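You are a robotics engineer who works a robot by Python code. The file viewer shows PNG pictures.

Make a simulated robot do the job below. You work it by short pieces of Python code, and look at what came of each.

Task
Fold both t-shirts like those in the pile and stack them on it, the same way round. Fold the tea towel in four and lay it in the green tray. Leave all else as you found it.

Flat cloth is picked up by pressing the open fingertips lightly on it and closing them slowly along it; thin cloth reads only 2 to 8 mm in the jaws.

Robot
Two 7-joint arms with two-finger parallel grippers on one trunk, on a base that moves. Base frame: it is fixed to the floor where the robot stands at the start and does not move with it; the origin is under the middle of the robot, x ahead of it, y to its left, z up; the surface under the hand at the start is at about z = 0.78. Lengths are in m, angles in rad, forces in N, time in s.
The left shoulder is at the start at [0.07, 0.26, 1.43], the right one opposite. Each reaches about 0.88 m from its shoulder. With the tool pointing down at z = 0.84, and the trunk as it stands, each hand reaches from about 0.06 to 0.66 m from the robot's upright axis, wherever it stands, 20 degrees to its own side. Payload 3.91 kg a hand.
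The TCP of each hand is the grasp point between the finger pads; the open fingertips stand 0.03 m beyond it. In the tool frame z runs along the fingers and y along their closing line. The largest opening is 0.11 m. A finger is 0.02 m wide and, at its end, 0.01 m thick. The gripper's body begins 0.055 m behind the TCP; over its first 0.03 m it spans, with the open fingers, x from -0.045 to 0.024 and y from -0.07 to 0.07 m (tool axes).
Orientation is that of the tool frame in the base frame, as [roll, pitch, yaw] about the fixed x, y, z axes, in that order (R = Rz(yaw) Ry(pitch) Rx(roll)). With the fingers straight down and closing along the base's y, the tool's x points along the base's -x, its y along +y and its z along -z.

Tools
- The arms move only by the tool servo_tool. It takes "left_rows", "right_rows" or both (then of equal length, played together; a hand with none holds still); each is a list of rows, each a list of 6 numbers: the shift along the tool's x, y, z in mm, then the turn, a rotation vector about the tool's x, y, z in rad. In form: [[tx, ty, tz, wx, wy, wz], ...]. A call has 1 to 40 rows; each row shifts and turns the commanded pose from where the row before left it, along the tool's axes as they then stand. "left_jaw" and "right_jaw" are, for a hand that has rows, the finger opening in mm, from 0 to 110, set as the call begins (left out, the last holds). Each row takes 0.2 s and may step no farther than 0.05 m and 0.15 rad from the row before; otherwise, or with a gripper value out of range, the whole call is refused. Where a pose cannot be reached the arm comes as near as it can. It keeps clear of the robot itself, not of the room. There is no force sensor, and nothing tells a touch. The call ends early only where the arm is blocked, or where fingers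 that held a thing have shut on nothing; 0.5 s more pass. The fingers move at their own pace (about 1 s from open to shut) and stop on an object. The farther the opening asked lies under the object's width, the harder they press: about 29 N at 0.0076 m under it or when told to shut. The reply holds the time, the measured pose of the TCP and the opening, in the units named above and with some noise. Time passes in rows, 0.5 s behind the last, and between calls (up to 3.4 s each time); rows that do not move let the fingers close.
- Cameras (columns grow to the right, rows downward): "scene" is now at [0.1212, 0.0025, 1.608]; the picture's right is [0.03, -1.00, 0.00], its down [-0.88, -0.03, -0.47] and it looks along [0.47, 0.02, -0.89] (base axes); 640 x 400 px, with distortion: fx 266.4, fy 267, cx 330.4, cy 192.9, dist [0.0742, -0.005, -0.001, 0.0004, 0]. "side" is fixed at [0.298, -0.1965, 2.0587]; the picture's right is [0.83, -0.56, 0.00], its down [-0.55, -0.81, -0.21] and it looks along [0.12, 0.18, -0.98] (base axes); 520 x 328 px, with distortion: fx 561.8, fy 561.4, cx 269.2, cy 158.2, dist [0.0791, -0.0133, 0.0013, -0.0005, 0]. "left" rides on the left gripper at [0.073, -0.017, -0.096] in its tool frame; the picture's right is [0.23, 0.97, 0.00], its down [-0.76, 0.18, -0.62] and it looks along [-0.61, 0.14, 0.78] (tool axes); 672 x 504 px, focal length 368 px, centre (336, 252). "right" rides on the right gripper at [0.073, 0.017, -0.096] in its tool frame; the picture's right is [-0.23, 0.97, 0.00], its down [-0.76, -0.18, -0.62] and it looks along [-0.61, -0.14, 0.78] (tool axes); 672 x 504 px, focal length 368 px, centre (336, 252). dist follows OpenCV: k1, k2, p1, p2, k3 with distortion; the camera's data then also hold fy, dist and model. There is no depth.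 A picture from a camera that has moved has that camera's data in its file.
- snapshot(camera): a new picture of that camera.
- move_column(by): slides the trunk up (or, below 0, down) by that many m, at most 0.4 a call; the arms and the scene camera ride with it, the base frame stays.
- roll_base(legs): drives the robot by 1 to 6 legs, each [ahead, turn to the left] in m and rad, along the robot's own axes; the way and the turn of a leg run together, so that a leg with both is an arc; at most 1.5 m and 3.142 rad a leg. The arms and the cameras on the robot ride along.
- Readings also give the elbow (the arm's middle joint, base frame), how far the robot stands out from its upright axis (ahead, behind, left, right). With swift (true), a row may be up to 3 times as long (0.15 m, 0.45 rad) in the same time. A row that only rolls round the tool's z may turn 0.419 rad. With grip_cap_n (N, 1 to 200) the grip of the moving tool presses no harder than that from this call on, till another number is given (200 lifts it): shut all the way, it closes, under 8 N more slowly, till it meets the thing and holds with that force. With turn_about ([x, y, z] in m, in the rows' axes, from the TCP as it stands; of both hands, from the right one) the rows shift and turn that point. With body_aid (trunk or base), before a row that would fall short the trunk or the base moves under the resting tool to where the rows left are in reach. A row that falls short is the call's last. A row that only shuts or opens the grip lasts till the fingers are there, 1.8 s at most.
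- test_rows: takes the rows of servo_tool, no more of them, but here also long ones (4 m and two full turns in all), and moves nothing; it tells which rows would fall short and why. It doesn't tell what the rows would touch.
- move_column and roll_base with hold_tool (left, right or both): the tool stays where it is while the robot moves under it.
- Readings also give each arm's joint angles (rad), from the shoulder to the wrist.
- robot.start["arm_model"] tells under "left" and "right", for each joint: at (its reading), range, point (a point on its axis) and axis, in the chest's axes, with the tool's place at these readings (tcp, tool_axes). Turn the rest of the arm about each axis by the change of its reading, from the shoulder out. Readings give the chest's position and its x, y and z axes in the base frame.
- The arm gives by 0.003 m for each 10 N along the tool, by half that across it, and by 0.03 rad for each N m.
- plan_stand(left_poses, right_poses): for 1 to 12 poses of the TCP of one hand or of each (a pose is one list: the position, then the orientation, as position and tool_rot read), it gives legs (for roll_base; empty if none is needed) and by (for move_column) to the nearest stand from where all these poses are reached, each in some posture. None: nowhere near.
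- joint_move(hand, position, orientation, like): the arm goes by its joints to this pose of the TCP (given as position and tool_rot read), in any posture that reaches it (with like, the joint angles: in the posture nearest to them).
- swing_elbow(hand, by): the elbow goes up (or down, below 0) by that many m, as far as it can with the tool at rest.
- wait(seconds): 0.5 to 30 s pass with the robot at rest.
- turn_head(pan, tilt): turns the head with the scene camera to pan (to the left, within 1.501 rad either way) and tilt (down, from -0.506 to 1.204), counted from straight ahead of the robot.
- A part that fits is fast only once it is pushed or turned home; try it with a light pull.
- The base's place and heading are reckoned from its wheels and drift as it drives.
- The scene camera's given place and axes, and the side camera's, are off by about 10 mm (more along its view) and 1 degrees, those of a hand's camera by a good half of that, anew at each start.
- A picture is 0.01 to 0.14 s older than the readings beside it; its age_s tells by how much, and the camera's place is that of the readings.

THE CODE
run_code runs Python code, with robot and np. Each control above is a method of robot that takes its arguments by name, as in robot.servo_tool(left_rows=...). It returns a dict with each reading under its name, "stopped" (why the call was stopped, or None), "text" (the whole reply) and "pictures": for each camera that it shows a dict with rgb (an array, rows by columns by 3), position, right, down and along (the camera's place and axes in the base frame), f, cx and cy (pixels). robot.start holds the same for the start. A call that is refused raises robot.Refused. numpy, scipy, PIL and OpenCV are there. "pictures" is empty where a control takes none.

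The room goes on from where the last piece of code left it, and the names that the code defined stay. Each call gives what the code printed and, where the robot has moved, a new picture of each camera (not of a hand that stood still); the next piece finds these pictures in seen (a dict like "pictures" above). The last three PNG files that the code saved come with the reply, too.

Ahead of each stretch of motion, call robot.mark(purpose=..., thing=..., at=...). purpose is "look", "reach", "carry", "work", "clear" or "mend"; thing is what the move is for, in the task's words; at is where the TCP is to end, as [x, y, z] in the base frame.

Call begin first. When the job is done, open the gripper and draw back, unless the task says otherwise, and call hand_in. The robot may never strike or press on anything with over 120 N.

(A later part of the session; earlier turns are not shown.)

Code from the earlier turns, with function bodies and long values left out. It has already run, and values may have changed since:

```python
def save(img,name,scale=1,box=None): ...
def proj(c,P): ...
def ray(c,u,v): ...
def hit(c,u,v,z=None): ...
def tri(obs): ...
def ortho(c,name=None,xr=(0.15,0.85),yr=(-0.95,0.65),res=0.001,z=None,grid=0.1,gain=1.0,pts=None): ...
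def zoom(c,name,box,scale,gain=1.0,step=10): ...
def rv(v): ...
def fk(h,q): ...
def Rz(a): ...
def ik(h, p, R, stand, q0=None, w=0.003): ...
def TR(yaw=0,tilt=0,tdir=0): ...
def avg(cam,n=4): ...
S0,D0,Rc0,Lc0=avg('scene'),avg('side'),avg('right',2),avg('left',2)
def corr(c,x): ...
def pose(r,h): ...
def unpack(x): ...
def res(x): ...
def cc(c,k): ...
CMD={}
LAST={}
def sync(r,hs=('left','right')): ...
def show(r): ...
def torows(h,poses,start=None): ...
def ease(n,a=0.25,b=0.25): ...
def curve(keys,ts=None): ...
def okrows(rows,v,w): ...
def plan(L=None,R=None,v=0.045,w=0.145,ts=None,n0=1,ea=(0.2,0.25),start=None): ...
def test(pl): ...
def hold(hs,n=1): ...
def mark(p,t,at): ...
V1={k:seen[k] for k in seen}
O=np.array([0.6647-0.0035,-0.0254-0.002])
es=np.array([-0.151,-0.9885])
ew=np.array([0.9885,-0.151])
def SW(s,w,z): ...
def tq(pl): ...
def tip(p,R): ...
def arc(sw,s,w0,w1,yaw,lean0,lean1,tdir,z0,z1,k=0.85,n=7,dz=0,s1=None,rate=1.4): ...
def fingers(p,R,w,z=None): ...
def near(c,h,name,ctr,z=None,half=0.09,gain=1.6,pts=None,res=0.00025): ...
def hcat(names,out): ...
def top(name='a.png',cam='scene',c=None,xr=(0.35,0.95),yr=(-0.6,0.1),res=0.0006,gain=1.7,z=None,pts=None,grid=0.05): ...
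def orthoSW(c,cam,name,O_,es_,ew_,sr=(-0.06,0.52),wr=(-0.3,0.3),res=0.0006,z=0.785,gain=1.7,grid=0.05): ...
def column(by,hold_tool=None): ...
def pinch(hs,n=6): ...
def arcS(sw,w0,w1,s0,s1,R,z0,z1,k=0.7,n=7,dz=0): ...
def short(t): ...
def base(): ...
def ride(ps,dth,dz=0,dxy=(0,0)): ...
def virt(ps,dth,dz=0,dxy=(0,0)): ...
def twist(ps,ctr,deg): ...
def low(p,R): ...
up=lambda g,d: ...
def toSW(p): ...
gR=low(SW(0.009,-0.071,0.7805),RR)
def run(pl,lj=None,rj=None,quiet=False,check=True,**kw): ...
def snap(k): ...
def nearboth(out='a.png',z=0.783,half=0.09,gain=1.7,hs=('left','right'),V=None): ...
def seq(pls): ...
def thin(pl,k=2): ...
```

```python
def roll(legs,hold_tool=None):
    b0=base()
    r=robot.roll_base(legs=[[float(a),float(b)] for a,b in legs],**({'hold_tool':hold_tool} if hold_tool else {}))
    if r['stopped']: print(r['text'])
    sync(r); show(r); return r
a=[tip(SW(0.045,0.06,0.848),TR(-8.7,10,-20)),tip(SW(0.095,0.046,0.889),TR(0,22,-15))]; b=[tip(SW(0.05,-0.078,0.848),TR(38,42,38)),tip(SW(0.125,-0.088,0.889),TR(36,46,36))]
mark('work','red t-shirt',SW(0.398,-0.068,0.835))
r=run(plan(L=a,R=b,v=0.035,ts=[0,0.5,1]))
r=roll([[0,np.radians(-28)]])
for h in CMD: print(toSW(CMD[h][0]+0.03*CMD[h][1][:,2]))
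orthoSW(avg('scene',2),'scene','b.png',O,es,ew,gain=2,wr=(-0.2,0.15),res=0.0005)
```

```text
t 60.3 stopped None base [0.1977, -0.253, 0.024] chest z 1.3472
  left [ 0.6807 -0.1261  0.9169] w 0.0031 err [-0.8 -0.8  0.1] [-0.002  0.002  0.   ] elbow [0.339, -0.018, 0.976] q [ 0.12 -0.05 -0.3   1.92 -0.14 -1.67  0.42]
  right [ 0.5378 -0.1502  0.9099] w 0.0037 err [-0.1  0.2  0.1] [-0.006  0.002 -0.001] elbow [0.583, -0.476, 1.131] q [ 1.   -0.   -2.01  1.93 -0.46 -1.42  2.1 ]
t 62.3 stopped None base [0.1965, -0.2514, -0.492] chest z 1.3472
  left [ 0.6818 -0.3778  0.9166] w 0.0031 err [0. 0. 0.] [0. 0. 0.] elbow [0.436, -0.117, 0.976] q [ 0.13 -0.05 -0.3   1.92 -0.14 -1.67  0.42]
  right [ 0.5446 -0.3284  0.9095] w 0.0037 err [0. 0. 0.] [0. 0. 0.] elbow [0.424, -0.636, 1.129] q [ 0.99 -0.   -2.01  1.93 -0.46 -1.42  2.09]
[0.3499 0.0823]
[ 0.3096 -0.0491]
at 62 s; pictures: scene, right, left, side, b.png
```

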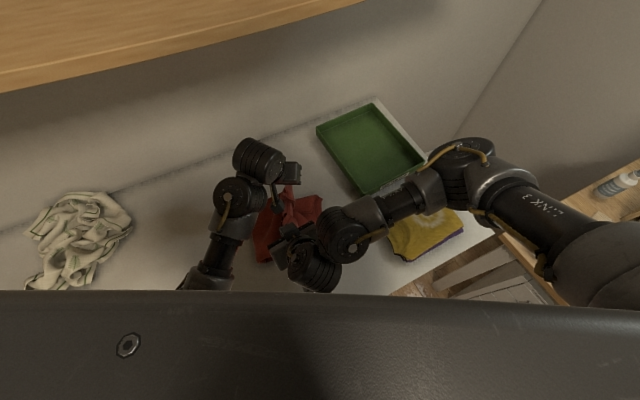

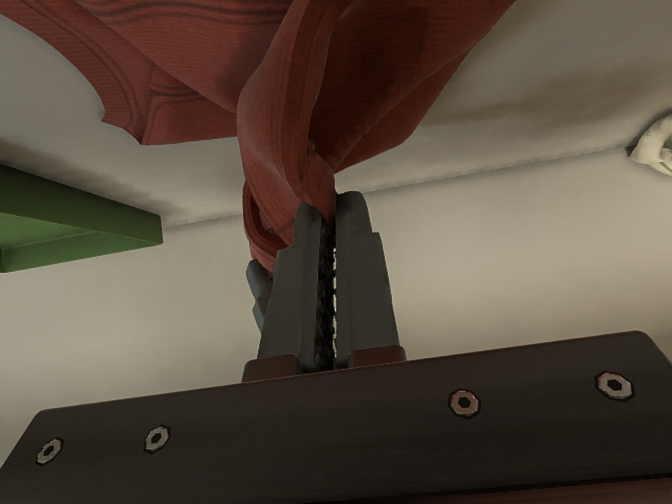

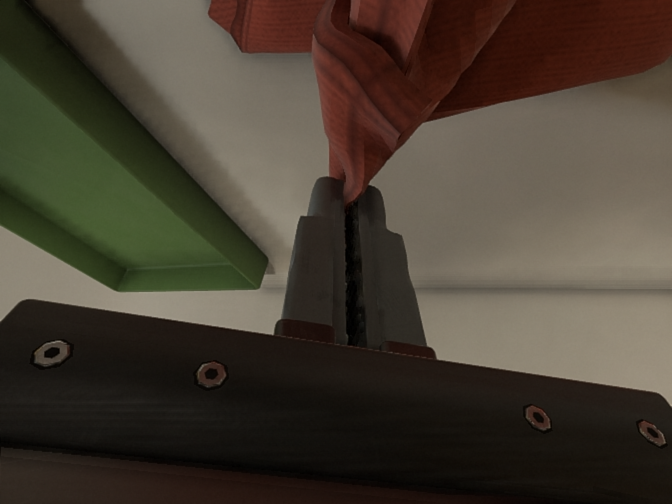

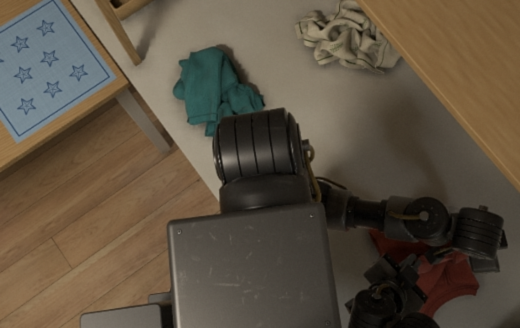

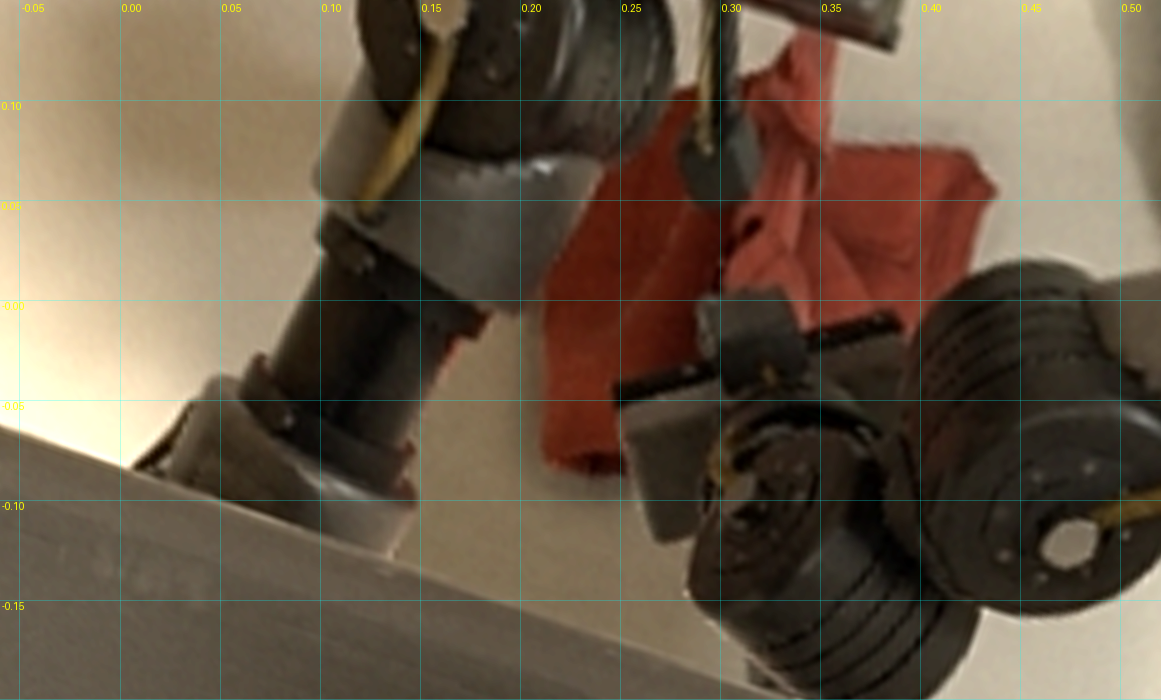

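```python
zoom(avg('scene'),'a.png',(220,160,350,290),8,2.0,0)
zoom(seen['left'],'b.png',(180,0,672,240),2.5,1.8,0)
zoom(seen['right'],'c.png',(0,0,540,300),2.5,1.8,0)
```

```text
at 62 s; pictures: a.png, b.png, c.png
```

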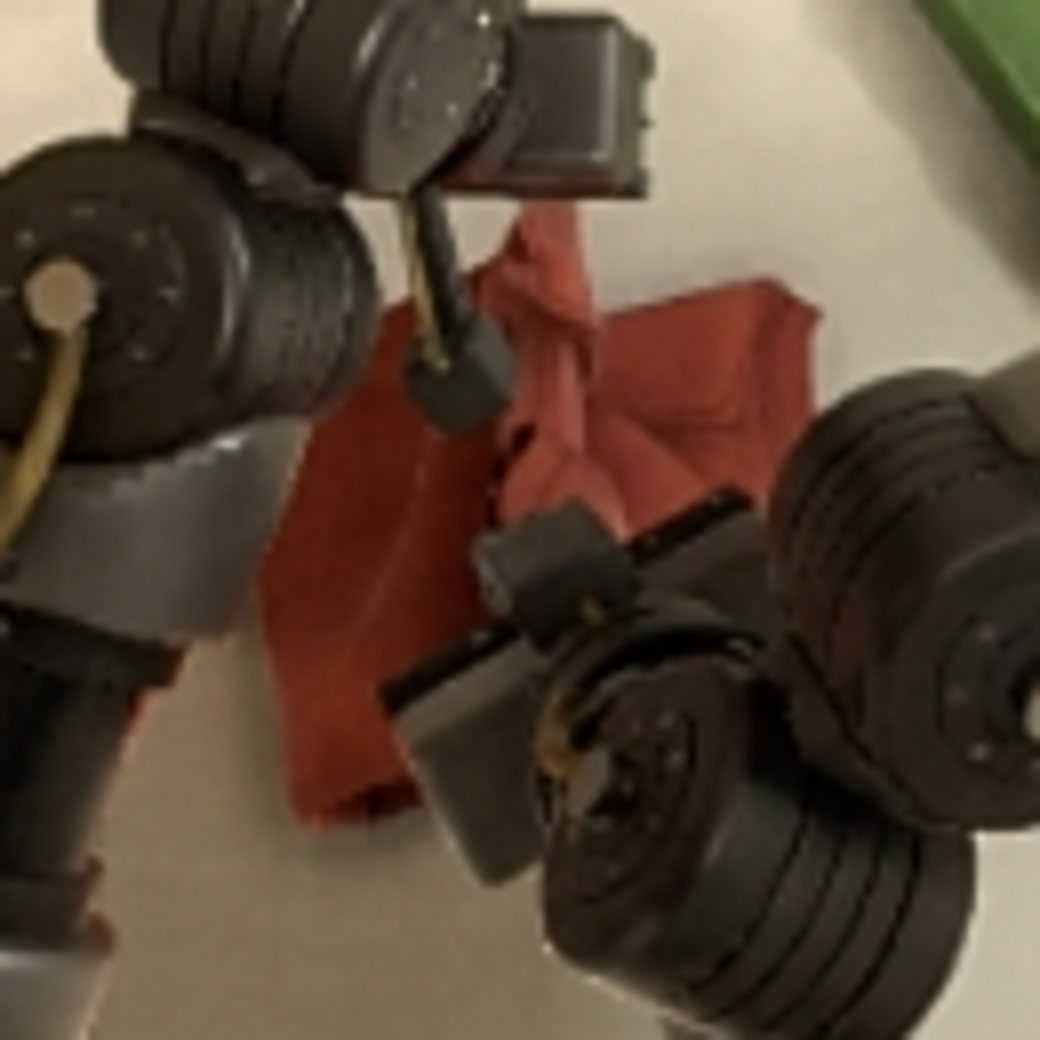

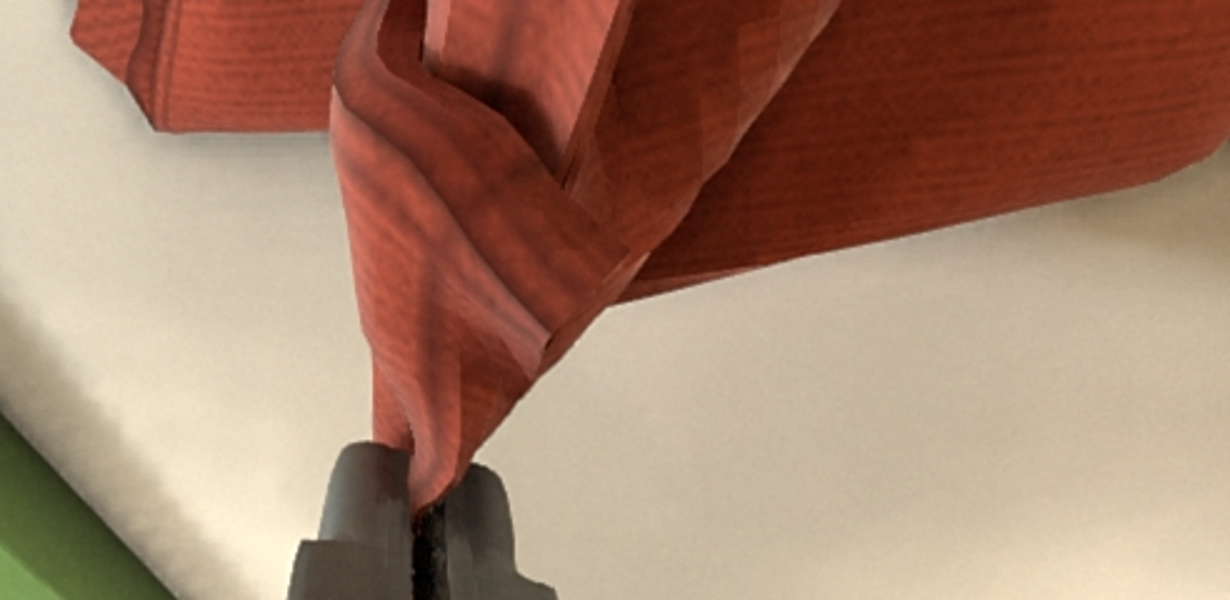

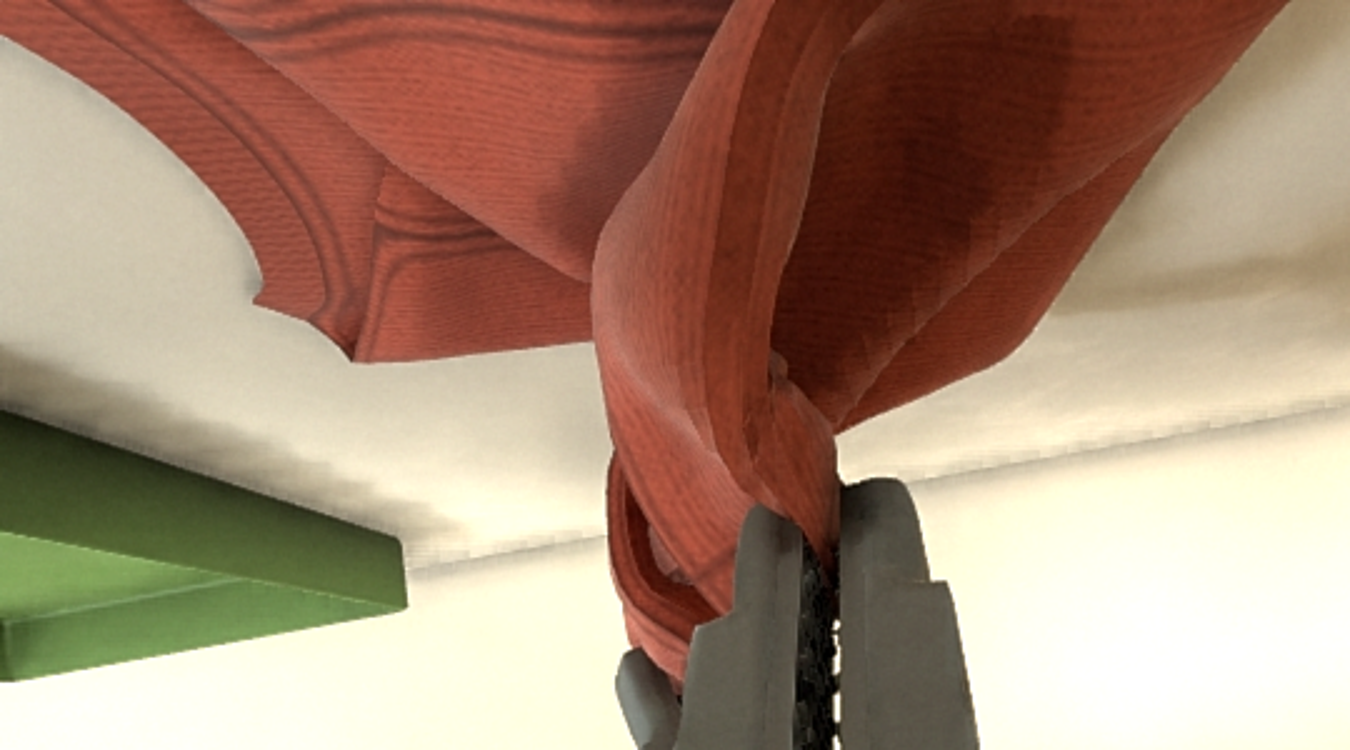

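```python
def TL(yaw,fw,side,az=-8.7):
    """yaw, then lean fw deg toward azimuth az and side deg toward az+90"""
    d=np.radians(az)
    return rv(np.array([np.cos(d),np.sin(d),0])*np.radians(side))@TR(yaw,fw,az)
print(TL(0,0,30,0)[:,2])
for sl,fl,sr,fr in ((30,0,30,25),(22,5,30,28),(15,5,30,28),(8,5,25,28)):
    a2=[tip(SW(0.378,0.076,0.85),TL(-15,(fl+20)/2,sl*0.4)),tip(SW(0.398,0.073,0.808),TL(-8.7,fl,sl))]
    b2=[tip(SW(0.362,-0.066,0.853),TL(2,38,sr*0.7)),tip(SW(0.398,-0.073,0.808),TL(-4,fr,sr))]
    s2=plan(L=a2,R=b2,v=0.03,ts=[0,0.5,1]); t=tq(s2); print(sl,len(s2['left']),short(t))
```

```text
[ 0.     0.5   -0.866]
30 9 every row is in reach
22 8 every row is in reach
15 7 every row is in reach
8 7 every row is in reach
at 62 s; pictures: scene, side
```

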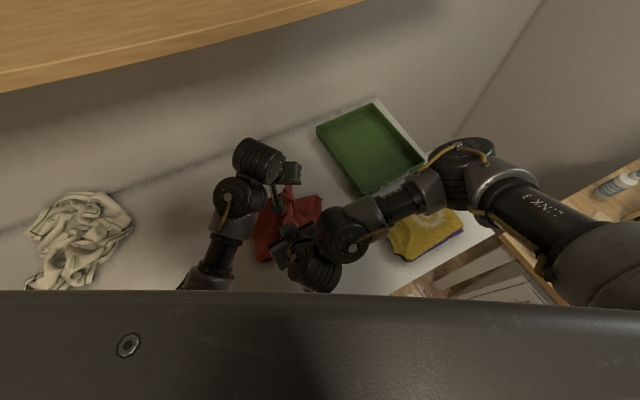

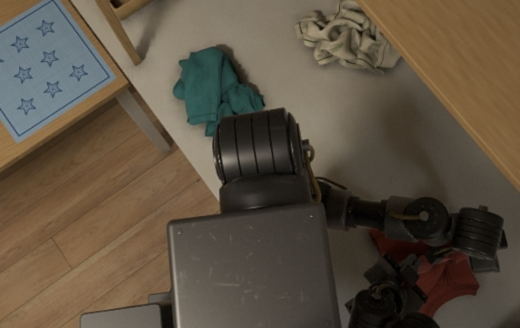

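```python
sl,fl,sr,fr=30,0,30,25
a2=[tip(SW(0.378,0.076,0.85),TL(-15,(fl+20)/2,sl*0.4)),tip(SW(0.398,0.073,0.808),TL(-8.7,fl,sl))]
b2=[tip(SW(0.362,-0.066,0.853),TL(2,38,sr*0.7)),tip(SW(0.398,-0.073,0.808),TL(-4,fr,sr))]
mark('work','red t-shirt',b2[-1][0])
r=run(plan(L=a2,R=b2,v=0.03,ts=[0,0.5,1]))
orthoSW(avg('scene',2),'scene','a.png',O,es,ew,gain=2,sr=(0.12,0.52),wr=(-0.15,0.15),res=0.0004,z=0.795)
orthoSW(avg('side',2),'side','b.png',O,es,ew,gain=2,sr=(0.12,0.52),wr=(-0.15,0.15),res=0.0004,z=0.795)
```

```text
t 64.5 stopped None base [0.1965, -0.2514, -0.49] chest z 1.347
  left [ 0.6708 -0.4466  0.8344] w 0.0031 err [-0.2  0.1  0.4] [-0.003 -0.002  0.002] elbow [0.536, -0.261, 1.068] q [ 0.63 -0.23 -0.74  0.82 -0.   -1.89  1.02]
  right [ 0.5147 -0.4215  0.8316] w 0.0037 err [ 0.3 -0.2  0.1] [-0.003  0.004  0.002] elbow [0.383, -0.741, 1.166] q [ 1.12  0.28 -2.3   1.86  0.02 -0.69  2.21]
at 65 s; pictures: scene, right, left, side, a.png, b.png
```

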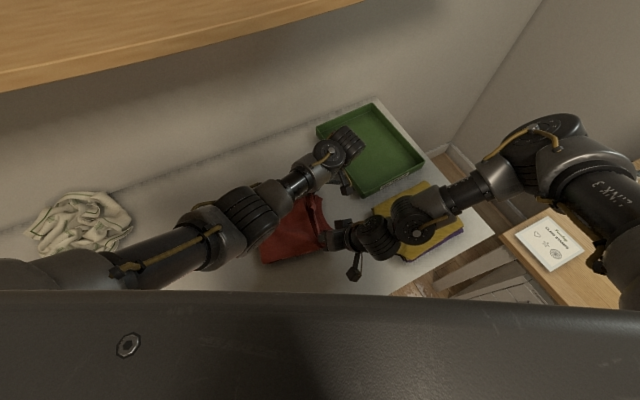

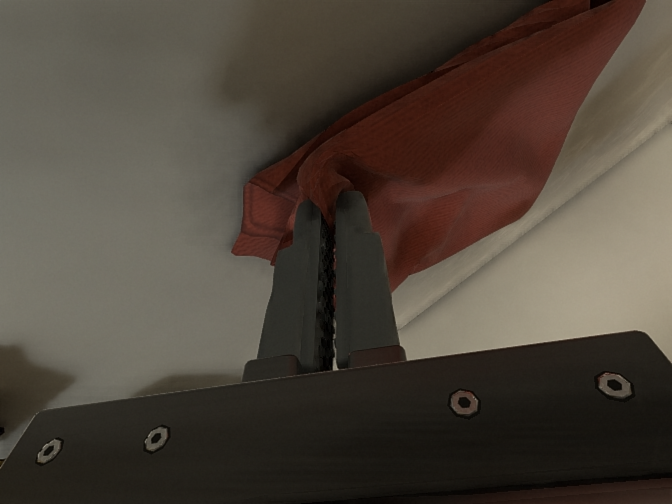

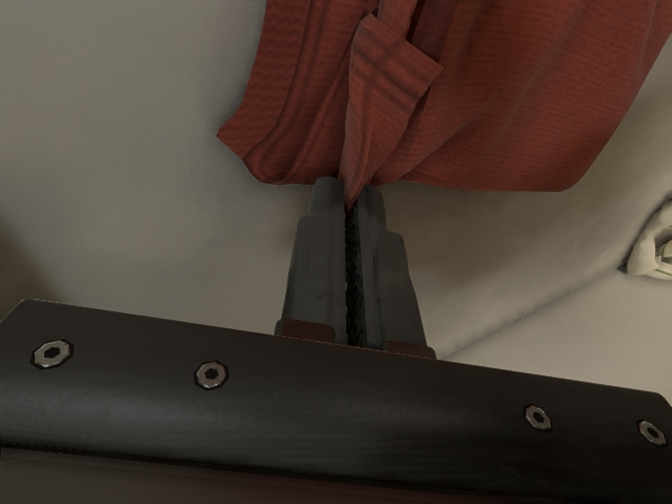

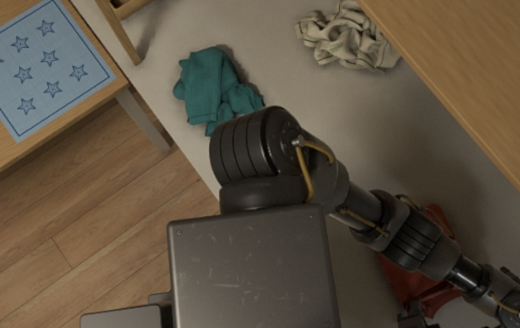

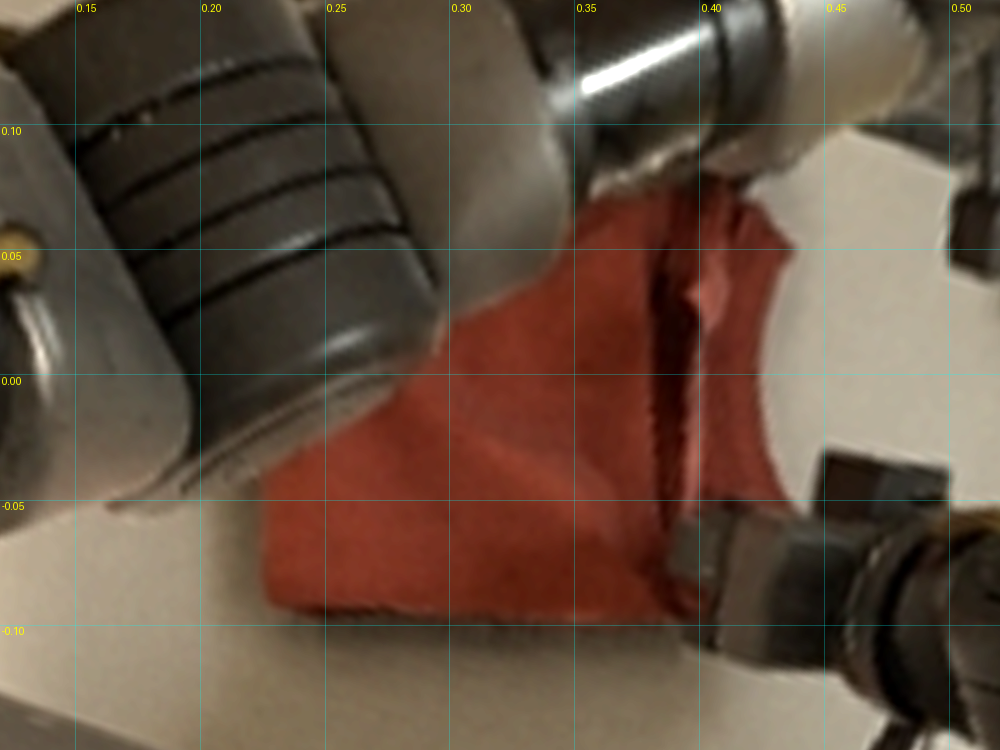

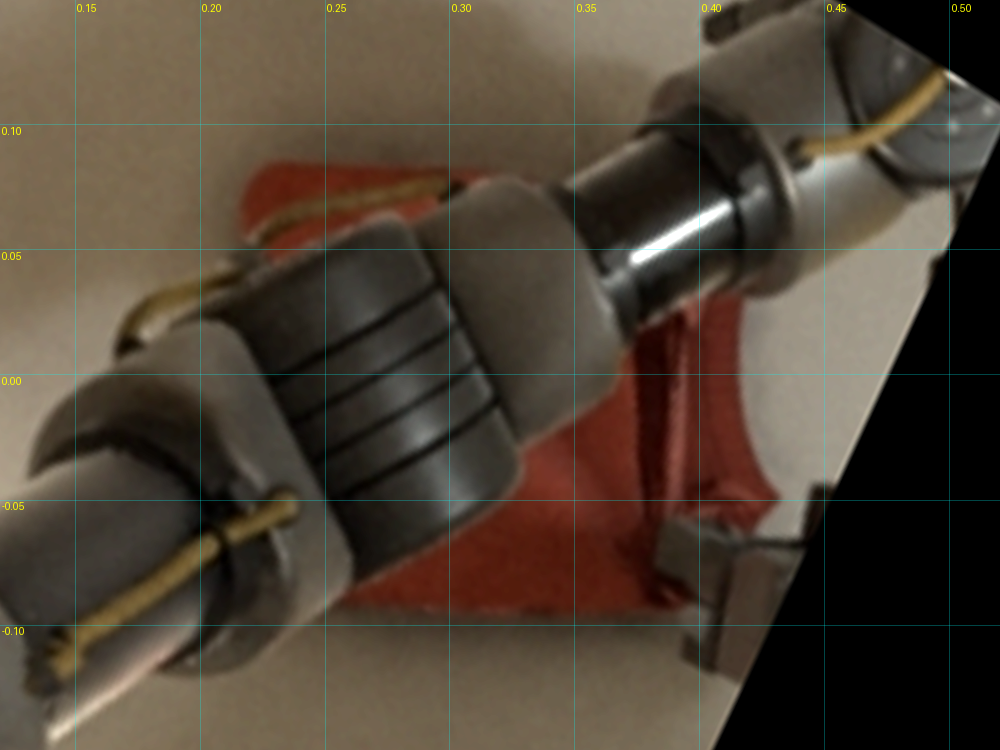

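```python
RL=TL(-8.7,0,0); RR=TL(-8.7,12,0)
a0=tip(SW(0.40,0.071,0.812),TL(-8.7,0,27)); b0=tip(SW(0.40,-0.069,0.812),TL(-4,24,27))
a=[tip(SW(0.425,0.067,0.812),TL(-8.7,0,15)),tip(SW(0.445,0.065,0.818),TL(-8.7,0,4)),tip(SW(0.44,0.065,0.835),RL)]
b=[tip(SW(0.425,-0.066,0.812),TL(-6,20,15)),tip(SW(0.445,-0.066,0.818),TL(-8,15,4)),tip(SW(0.44,-0.068,0.835),RR)]
p1=plan(L=a,R=b,v=0.02,start={'left':a0,'right':b0})
pl_={'left':[CMD['left'],a0,a0]+p1['left'],'right':[CMD['right'],b0,b0]+p1['right']}
t=tq(seq([pl_,{'left':[low(SW(0.412,0.062,0.781),RL)],'right':[low(SW(0.412,-0.072,0.781),RR)]}])); print(len(pl_['left']),short(t))
if t.startswith('every'):
    mark('clear','red t-shirt',b[-1][0])
    r=run(pl_,lj=44,rj=44,grip_cap_n=200)
    orthoSW(avg('scene',2),'scene','a.png',O,es,ew,gain=2,sr=(0.12,0.52),wr=(-0.15,0.15),res=0.0004,z=0.795)
    nearboth('b.png',z=0.79)
```

```text
8 left: row 6, 7, 8, 9 (row 6: the arm would meet the robot's body; short by 0.008 m and 0.07 rad; another posture of the arm reaches the last pose; )
at 65 s; pictures: scene, side
```

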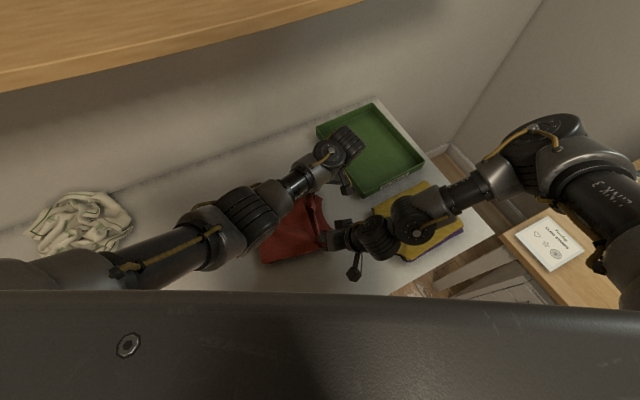

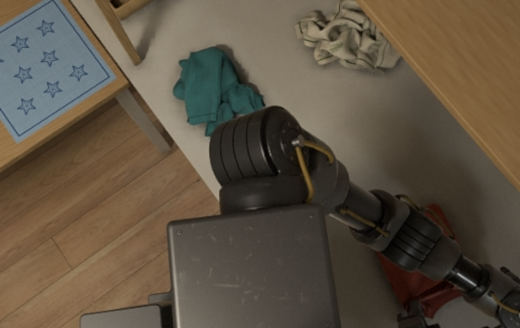

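```python
RL=TL(-8.7,12,0); RR=TL(-8.7,22,0)
a0=tip(SW(0.40,0.071,0.812),TL(-8.7,2,27)); b0=tip(SW(0.40,-0.069,0.812),TL(-4,25,27))
a=[tip(SW(0.425,0.067,0.812),TL(-8.7,8,17)),tip(SW(0.445,0.065,0.818),TL(-8.7,12,8)),tip(SW(0.445,0.065,0.83),TL(-8.7,14,4))]
b=[tip(SW(0.425,-0.066,0.812),TL(-6,24,17)),tip(SW(0.445,-0.066,0.818),TL(-8,23,8)),tip(SW(0.445,-0.068,0.83),TL(-8.7,23,4))]
p1=plan(L=a,R=b,v=0.02,start={'left':a0,'right':b0})
pl_={'left':[CMD['left'],a0,a0]+p1['left'],'right':[CMD['right'],b0,b0]+p1['right']}
t=tq(pl_); print(len(pl_['left']),short(t))
if t.startswith('every'):
    mark('clear','red t-shirt',b[-1][0])
    r=run(pl_,lj=44,rj=44,grip_cap_n=200)
    orthoSW(avg('scene',2),'scene','a.png',O,es,ew,gain=2,sr=(0.12,0.52),wr=(-0.15,0.15),res=0.0004,z=0.795)
    nearboth('b.png',z=0.79)
```

```text
8 every row is in reach
t 67.1 stopped None base [0.1965, -0.2514, -0.492] chest z 1.3477
  left [ 0.6507 -0.4774  0.8585] w 0.0435 err [-0.1  0.6 -0.5] [-0.    -0.    -0.003] elbow [0.513, -0.186, 1.016] q [ 0.43 -0.08 -0.8   1.39  0.02 -1.71  1.08]
  right [ 0.515  -0.4573  0.8573] w 0.0437 err [ 0.1 -0.2 -0.2] [0.005 0.002 0.002] elbow [0.413, -0.704, 1.1669] q [ 1.1   0.17 -1.95  1.9  -1.05 -0.96  2.82]
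at 67 s; pictures: scene, right, left, side, a.png, b.png
```

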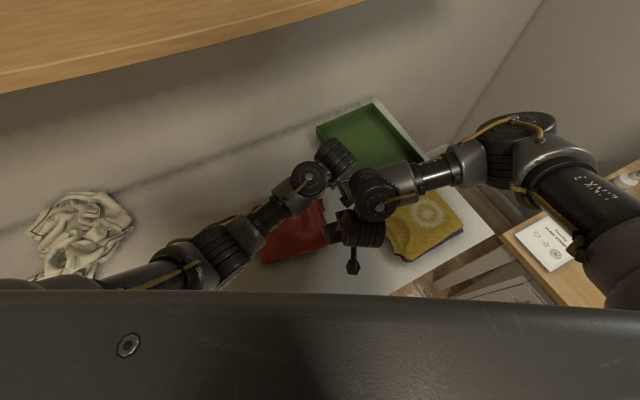

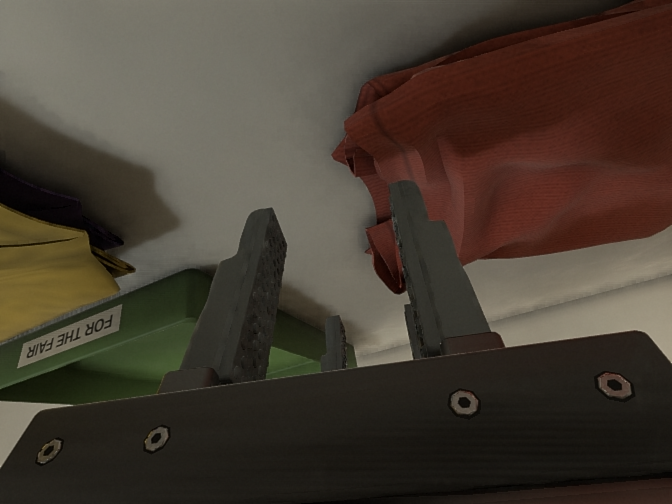

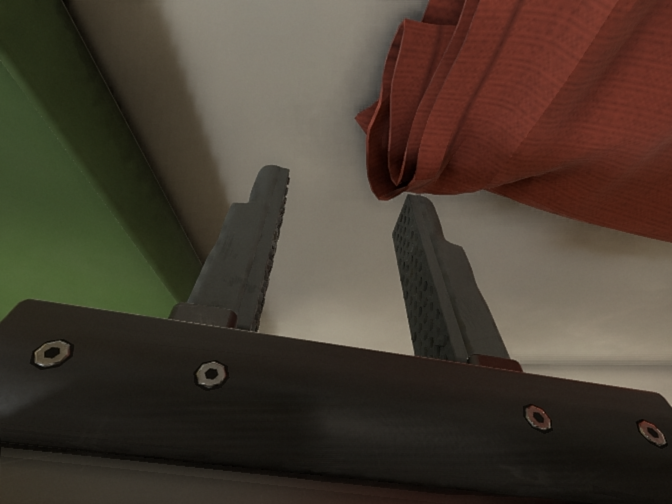

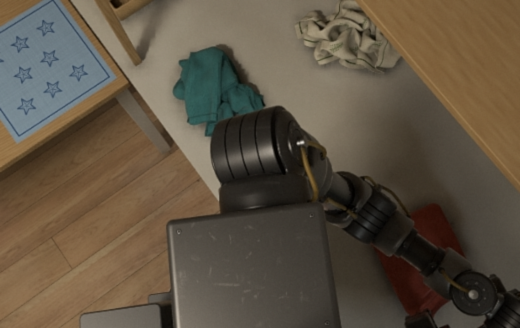

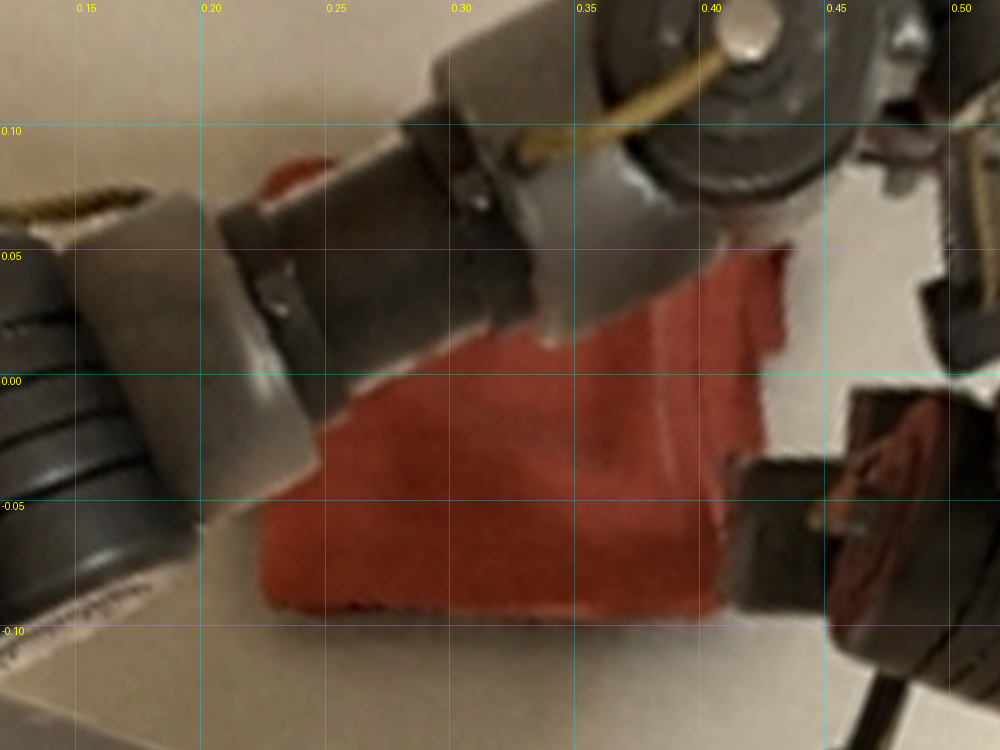

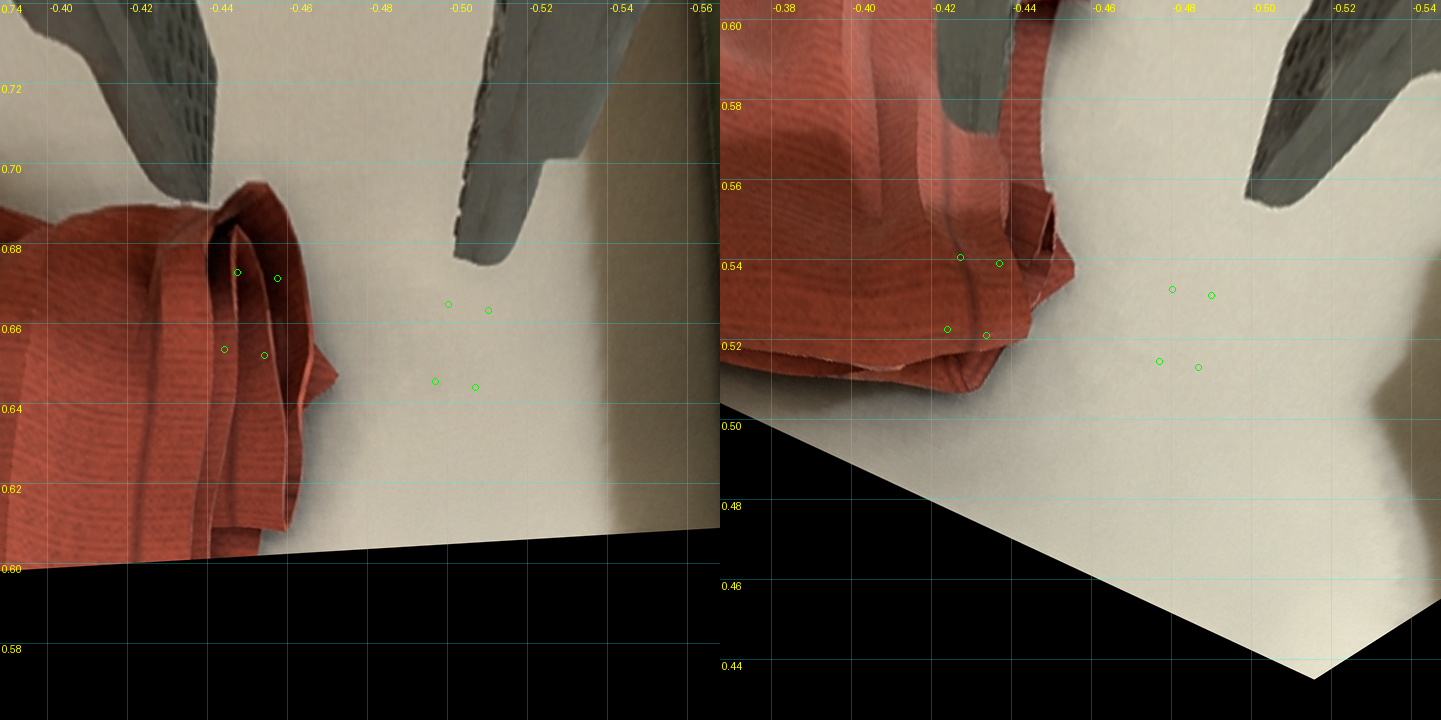

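```python
S3=avg('scene'); R3=snap('right')
zoom(S3,'a.png',(370,170,480,280),9,1.8,10)
zoom(S0,'b.png',(490,185,605,265),9,1.3,10)
zoom(R3,'c.png',(0,150,220,400),4,2,20)
```

```text
at 67 s; pictures: a.png, b.png, c.png
```

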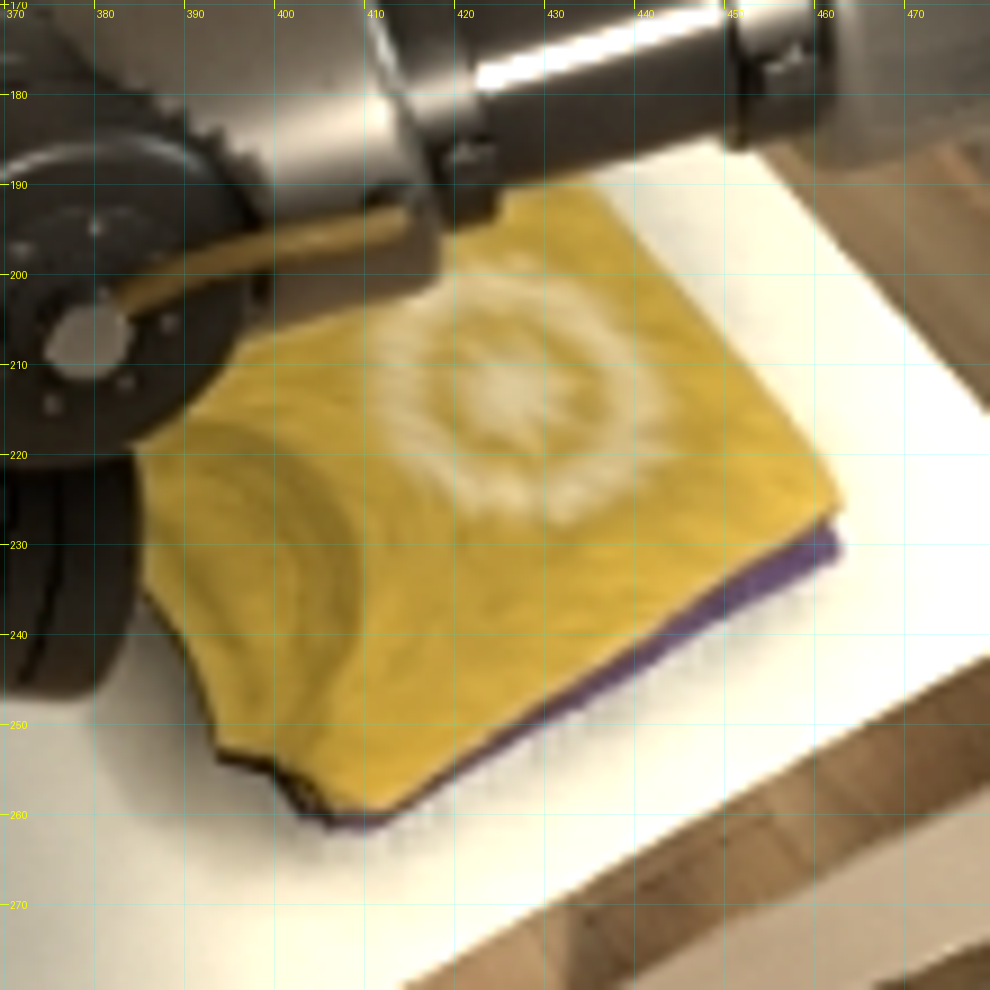

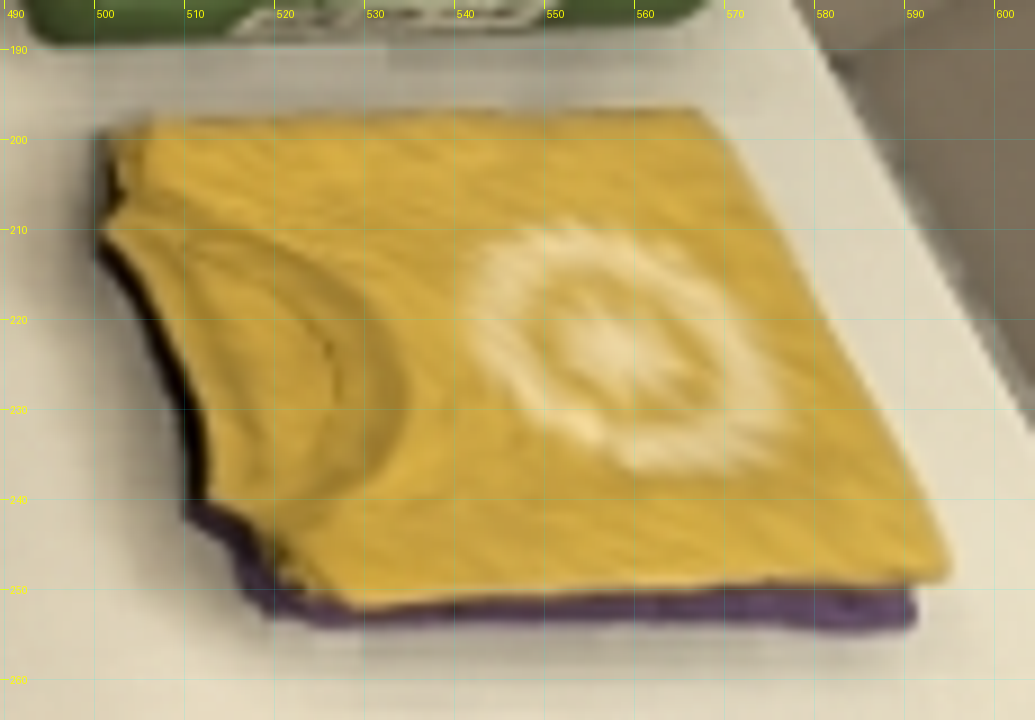

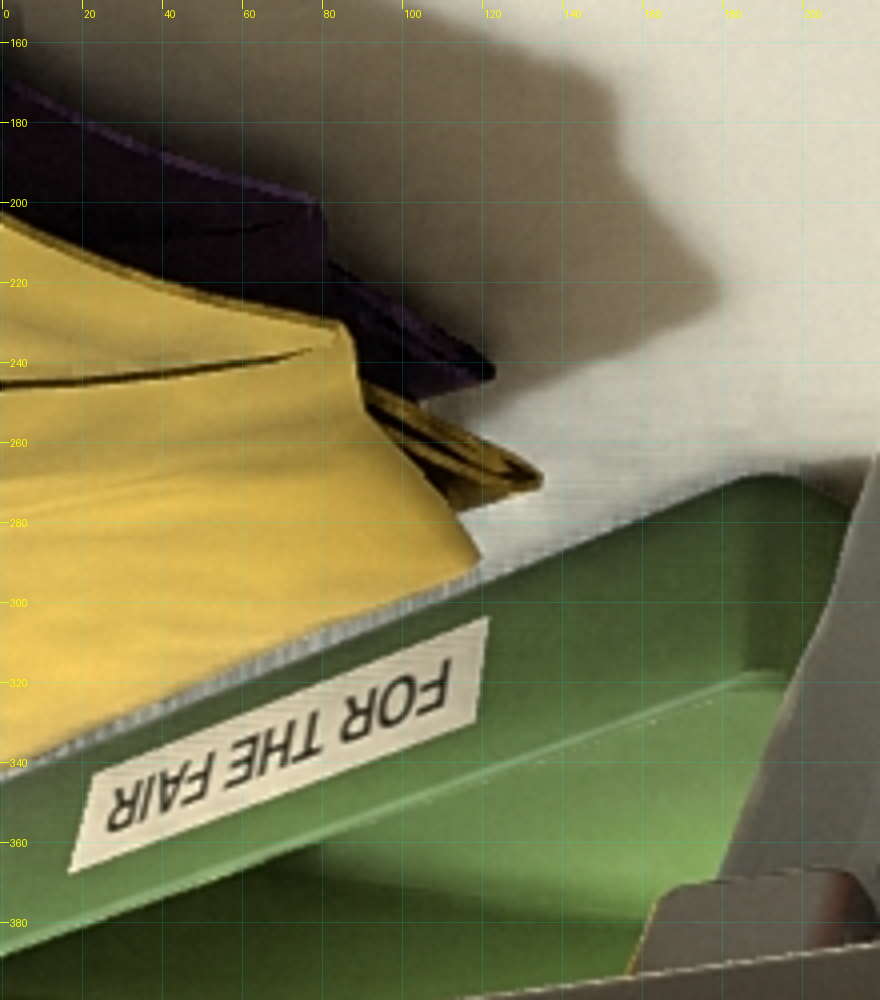

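```python
s0=cc(S0,'scene'); s3=cc(S3,'scene'); r3=cc(R3,'right'); s1_=cc(V1['scene'],'scene')
print('print',tri([(s0,558.7,223.3),(s3,425.7,213.2)]))
print('near right',tri([(s0,595,248.5),(s3,463.5,226)]))
print('collar near',tri([(s0,512.7,240),(s3,393.7,252.5)]))
print('near left',tri([(s0,528.5,252),(s3,409.5,259.5)]))
print('collar far',tri([(s0,501,210),(r3,84.5,230)]))
print('far left',tri([(s0,506,198),(r3,120,290)]))
print('purple collar far',tri([(s0,500,212),(r3,78.5,200)]))
print('tray rim',tri([(s0,500.5,183.7),(r3,190,318)]), tri([(s0,573.5,180.5),(s1_,515.5,238.5)]))
for z_ in (0.805,0.815):
    print(z_,[np.round(hit(s3,u,v,z_)[:2],3) for u,v in((463.5,226),(393.7,252.5),(409.5,259.5),(435.5,190))],[np.round(hit(s0,u,v,z_)[:2],3) for u,v in((595,248.5),(512.7,240),(528.5,252),(567.5,197),(501,210),(506,198))])
```

```text
print (array([ 0.4614, -0.7051,  0.8259]), [0.003528373459908973, 0.0035283734599090236])
near right (array([ 0.3852, -0.7706,  0.8305]), [0.004770183788996123, 0.0047701837889961235])
collar near (array([ 0.4071, -0.5668,  0.8097]), [0.00350913210116293, 0.003509132101162854])
near left (array([ 0.3703, -0.5912,  0.8207]), [0.0014591977611067338, 0.0014591977611068245])
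collar far (array([ 0.5063, -0.5597,  0.8107]), [0.0038281468648126574, 0.0038281468648125243])
far left (array([ 0.5495, -0.5855,  0.8146]), [0.0038486047114273387, 0.003848604711427188])
purple collar far (array([ 0.5079, -0.569 ,  0.7899]), [0.0047674636422816285, 0.0047674636422814515])
tray rim (array([ 0.6054, -0.585 ,  0.8136]), [0.004457673185566198, 0.004457673185565992]) (array([ 0.6209, -0.8089,  0.8221]), [0.0015247068933191363, 0.0015247068933190457])
0.805 [array([ 0.385, -0.791]), array([ 0.405, -0.57 ]), array([ 0.371, -0.598]), array([ 0.514, -0.792])] [array([ 0.397, -0.792]), array([ 0.412, -0.568]), array([ 0.376, -0.602]), array([ 0.568, -0.783]), array([ 0.512, -0.562]), array([ 0.557, -0.59 ])]
0.815 [array([ 0.383, -0.784]), array([ 0.403, -0.567]), array([ 0.37 , -0.594]), array([ 0.511, -0.786])] [array([ 0.394, -0.782]), array([ 0.408, -0.561]), array([ 0.373, -0.595]), array([ 0.563, -0.773]), array([ 0.507, -0.555]), array([ 0.552, -0.582])]
at 67 s; pictures: none, as the robot has not moved
```

```python
RL=TL(-8.7,12,0); RR=TL(-8.7,22,0)
gL=low(SW(0.419,0.049,0.7815),RL); gR=low(SW(0.419,-0.077,0.7815),RR)
app=plan(L=[up(gL,0.04),gL],R=[up(gR,0.04),gR],v=0.02,ts=[0,0.45,1],ea=(0.2,0.5))
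print(short(tq(app)))
PO=np.array([0.4585,-0.563]); ps=np.array([0.055,-0.9985]); pw=np.array([0.9985,0.055])
def PW(s,w,z): return np.r_[PO+s*ps+w*pw,z]
def carry_keys(wl,wr,fl,fr,side,zt=0.825,Lh=0.19,se=0.04):
    kL=[];kR=[]
    for (s_,z_,sd,az) in ((-0.07,0.97,0.55,-5),(0.02,zt+Lh+0.03,0.95,0),(0.15,zt+Lh+0.03,1,3),(se+Lh-0.02,zt+Lh+0.005,1,3),(se+0.115,zt+0.158,1,3),(se+0.04,zt+0.1,0.9,3),(se,zt+0.03,0.75,3)):
        dw=0.06 if s_<0 else (0.02 if s_<0.03 else 0)
        kL.append(tip(PW(s_,wl+dw,z_),TL(az,fl,-side*sd,az))); kR.append(tip(PW(s_,wr+dw,z_),TL(az,fr,-side*sd,az)))
    return kL,kR
for fl,fr,side in ((8,22,45),(0,18,45),(12,28,40),(10,25,55)):
    kL,kR=carry_keys(0.065,-0.061,fl,fr,side)
    print(fl,fr,side,short(tq({'left':[gL]+virt(kL,0,0.082),'right':[gR]+virt(kR,0,0.082)})))
```

```text
every row is in reach
8 22 45 left: row 2, 3, 4, 5, 6, 7, 8 (row 2: the arm would meet the robot's body; short by 0.022 m and 0.07 rad; the last pose is in reach with the trunk moved by -0.4 m; )
right: row 2, 3, 4 (row 2: joint 6 at its end (1 is at the shoulder); short by 0.01 m and 0.035 rad; another posture of the arm reaches the last pose; )
0 18 45 left: row 2, 3, 4, 5, 6, 7, 8 (row 2: the arm would meet the robot's body; short by 0.072 m and 0.279 rad; the last pose is in reach with the trunk moved by -0.35 m; )
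right: row 2, 3, 4 (row 2: joint 6 at its end (1 is at the shoulder); short by 0.018 m and 0.052 rad; another posture of the arm reaches the last pose; )
12 28 40 left: row 3, 4, 5, 6, 7 (row 3: the arm would meet the robot's body; short by 0.055 m and 0.14 rad; the last pose is in reach with the trunk moved by -0.35 m; )
right: row 3, 4 (row 3: joint 6 at its end (1 is at the shoulder); short by 0.096 m and 0.227 rad; another posture of the arm reaches the last pose; )
10 25 55 left: row 2, 3, 4, 5, 6, 7, 8 (row 2: the arm would meet the robot's body; short by 0.037 m and 0.157 rad; the last pose is in reach with the trunk moved by -0.35 m; )
right: row 2, 3, 4, 5 (row 2: joint 6 at its end (1 is at the shoulder); short by 0.02 m and 0.07 rad; another posture of the arm reaches the last pose; )
at 67 s; pictures: scene, side
```

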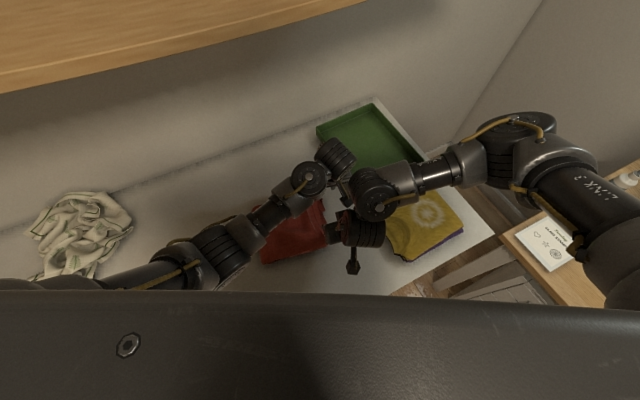

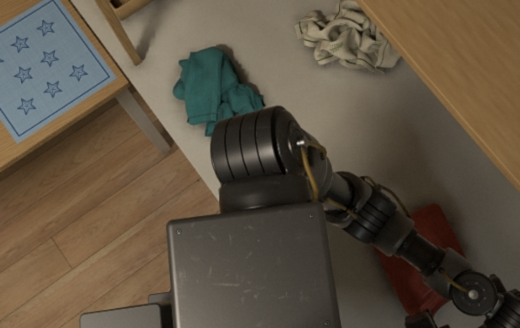

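```python
def pair(ctr,az,half,z,lL,lR,yL=0,yR=0):
    """two tips on a line with azimuth az (left hand at its + end); lL,lR=(lean,azimuth)"""
    d=np.array([np.cos(np.radians(az)),np.sin(np.radians(az))])*half; c=np.array(ctr[:2])
    return tip(np.r_[c+d,z],TR(az+yL,*lL)),tip(np.r_[c-d,z],TR(az+yR,*lR))
def unzip(ks): return [k[0] for k in ks],[k[1] for k in ks]
d3=np.radians(-32)
def stage1(ln=50,aL=-40,aR=-10):
    return [pair((0.60,-0.445),0,0.064,0.95,(ln*0.7,aL*0.8),(ln*0.8,aR)),pair((0.615,-0.465),15,0.064,1.04,(ln,aL),(ln,aR))]
def stage2(ln=50,aL=-80,aR=-55,zt=0.825,Lh=0.19,se=0.04,w=0.0):
    ks=[]
    for s_,z_,f in ((se+Lh-0.03,zt+Lh+0.012,1),(se+0.125,zt+0.15,0.95),(se+0.05,zt+0.098,0.85),(se,zt+0.03,0.7)):
        ks.append(pair(PW(s_,w,0),3,0.064,z_,(ln*f,aL),(ln*f,aR)))
    return ks
for ln,aL,aR,bL,bR in ((50,-40,-10,-85,-55),(55,-50,-10,-85,-55),(55,-40,0,-85,-45)):
    a,b=unzip(stage1(ln,aL,aR)); a2,b2=unzip(stage2(ln,bL,bR))
    print(ln,aL,aR,short(tq({'left':[gL]+virt(a,0,0.082)+virt(a2,d3,0.082),'right':[gR]+virt(b,0,0.082)+virt(b2,d3,0.082)})))
```

```text
50 -40 -10 every row is in reach
55 -50 -10 every row is in reach
55 -40 0 every row is in reach
at 67 s; pictures: scene, side
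```

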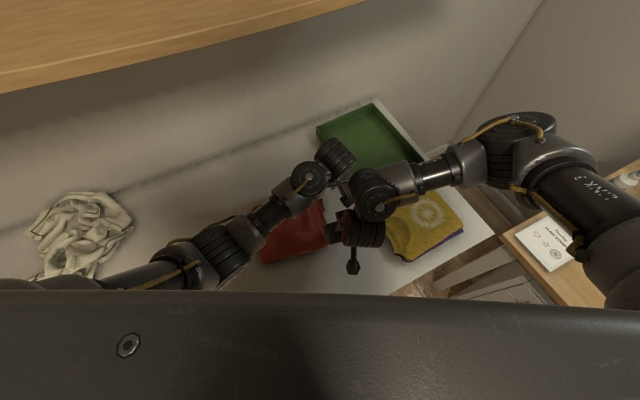

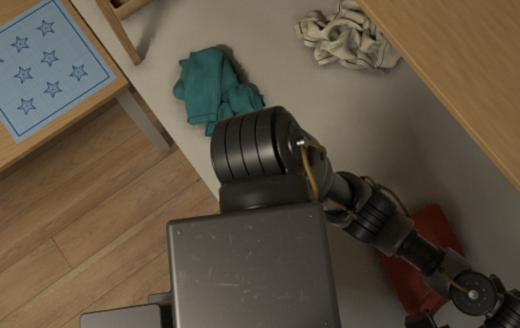

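```python
mark('reach','red t-shirt',gR[0])
r=run(app)
nearboth(z=0.785)
```

```text
t 68.5 stopped None base [0.1966, -0.2515, -0.492] chest z 1.3472
  left [ 0.6496 -0.4507  0.8176] w 0.0439 err [-0.3 -1.2  4.7] [ 0.01  -0.003  0.002] elbow [0.494, -0.159, 0.999] q [ 0.34 -0.05 -0.72  1.4   0.02 -1.58  1.02]
  right [ 0.5196 -0.429   0.8174] w 0.0433 err [-0.3  0.7  4.3] [ 0.008 -0.01   0.   ] elbow [0.404, -0.663, 1.121] q [ 0.96  0.09 -1.88  1.72 -1.08 -1.02  2.71]
at 69 s; pictures: scene, right, left, side, a.png
```

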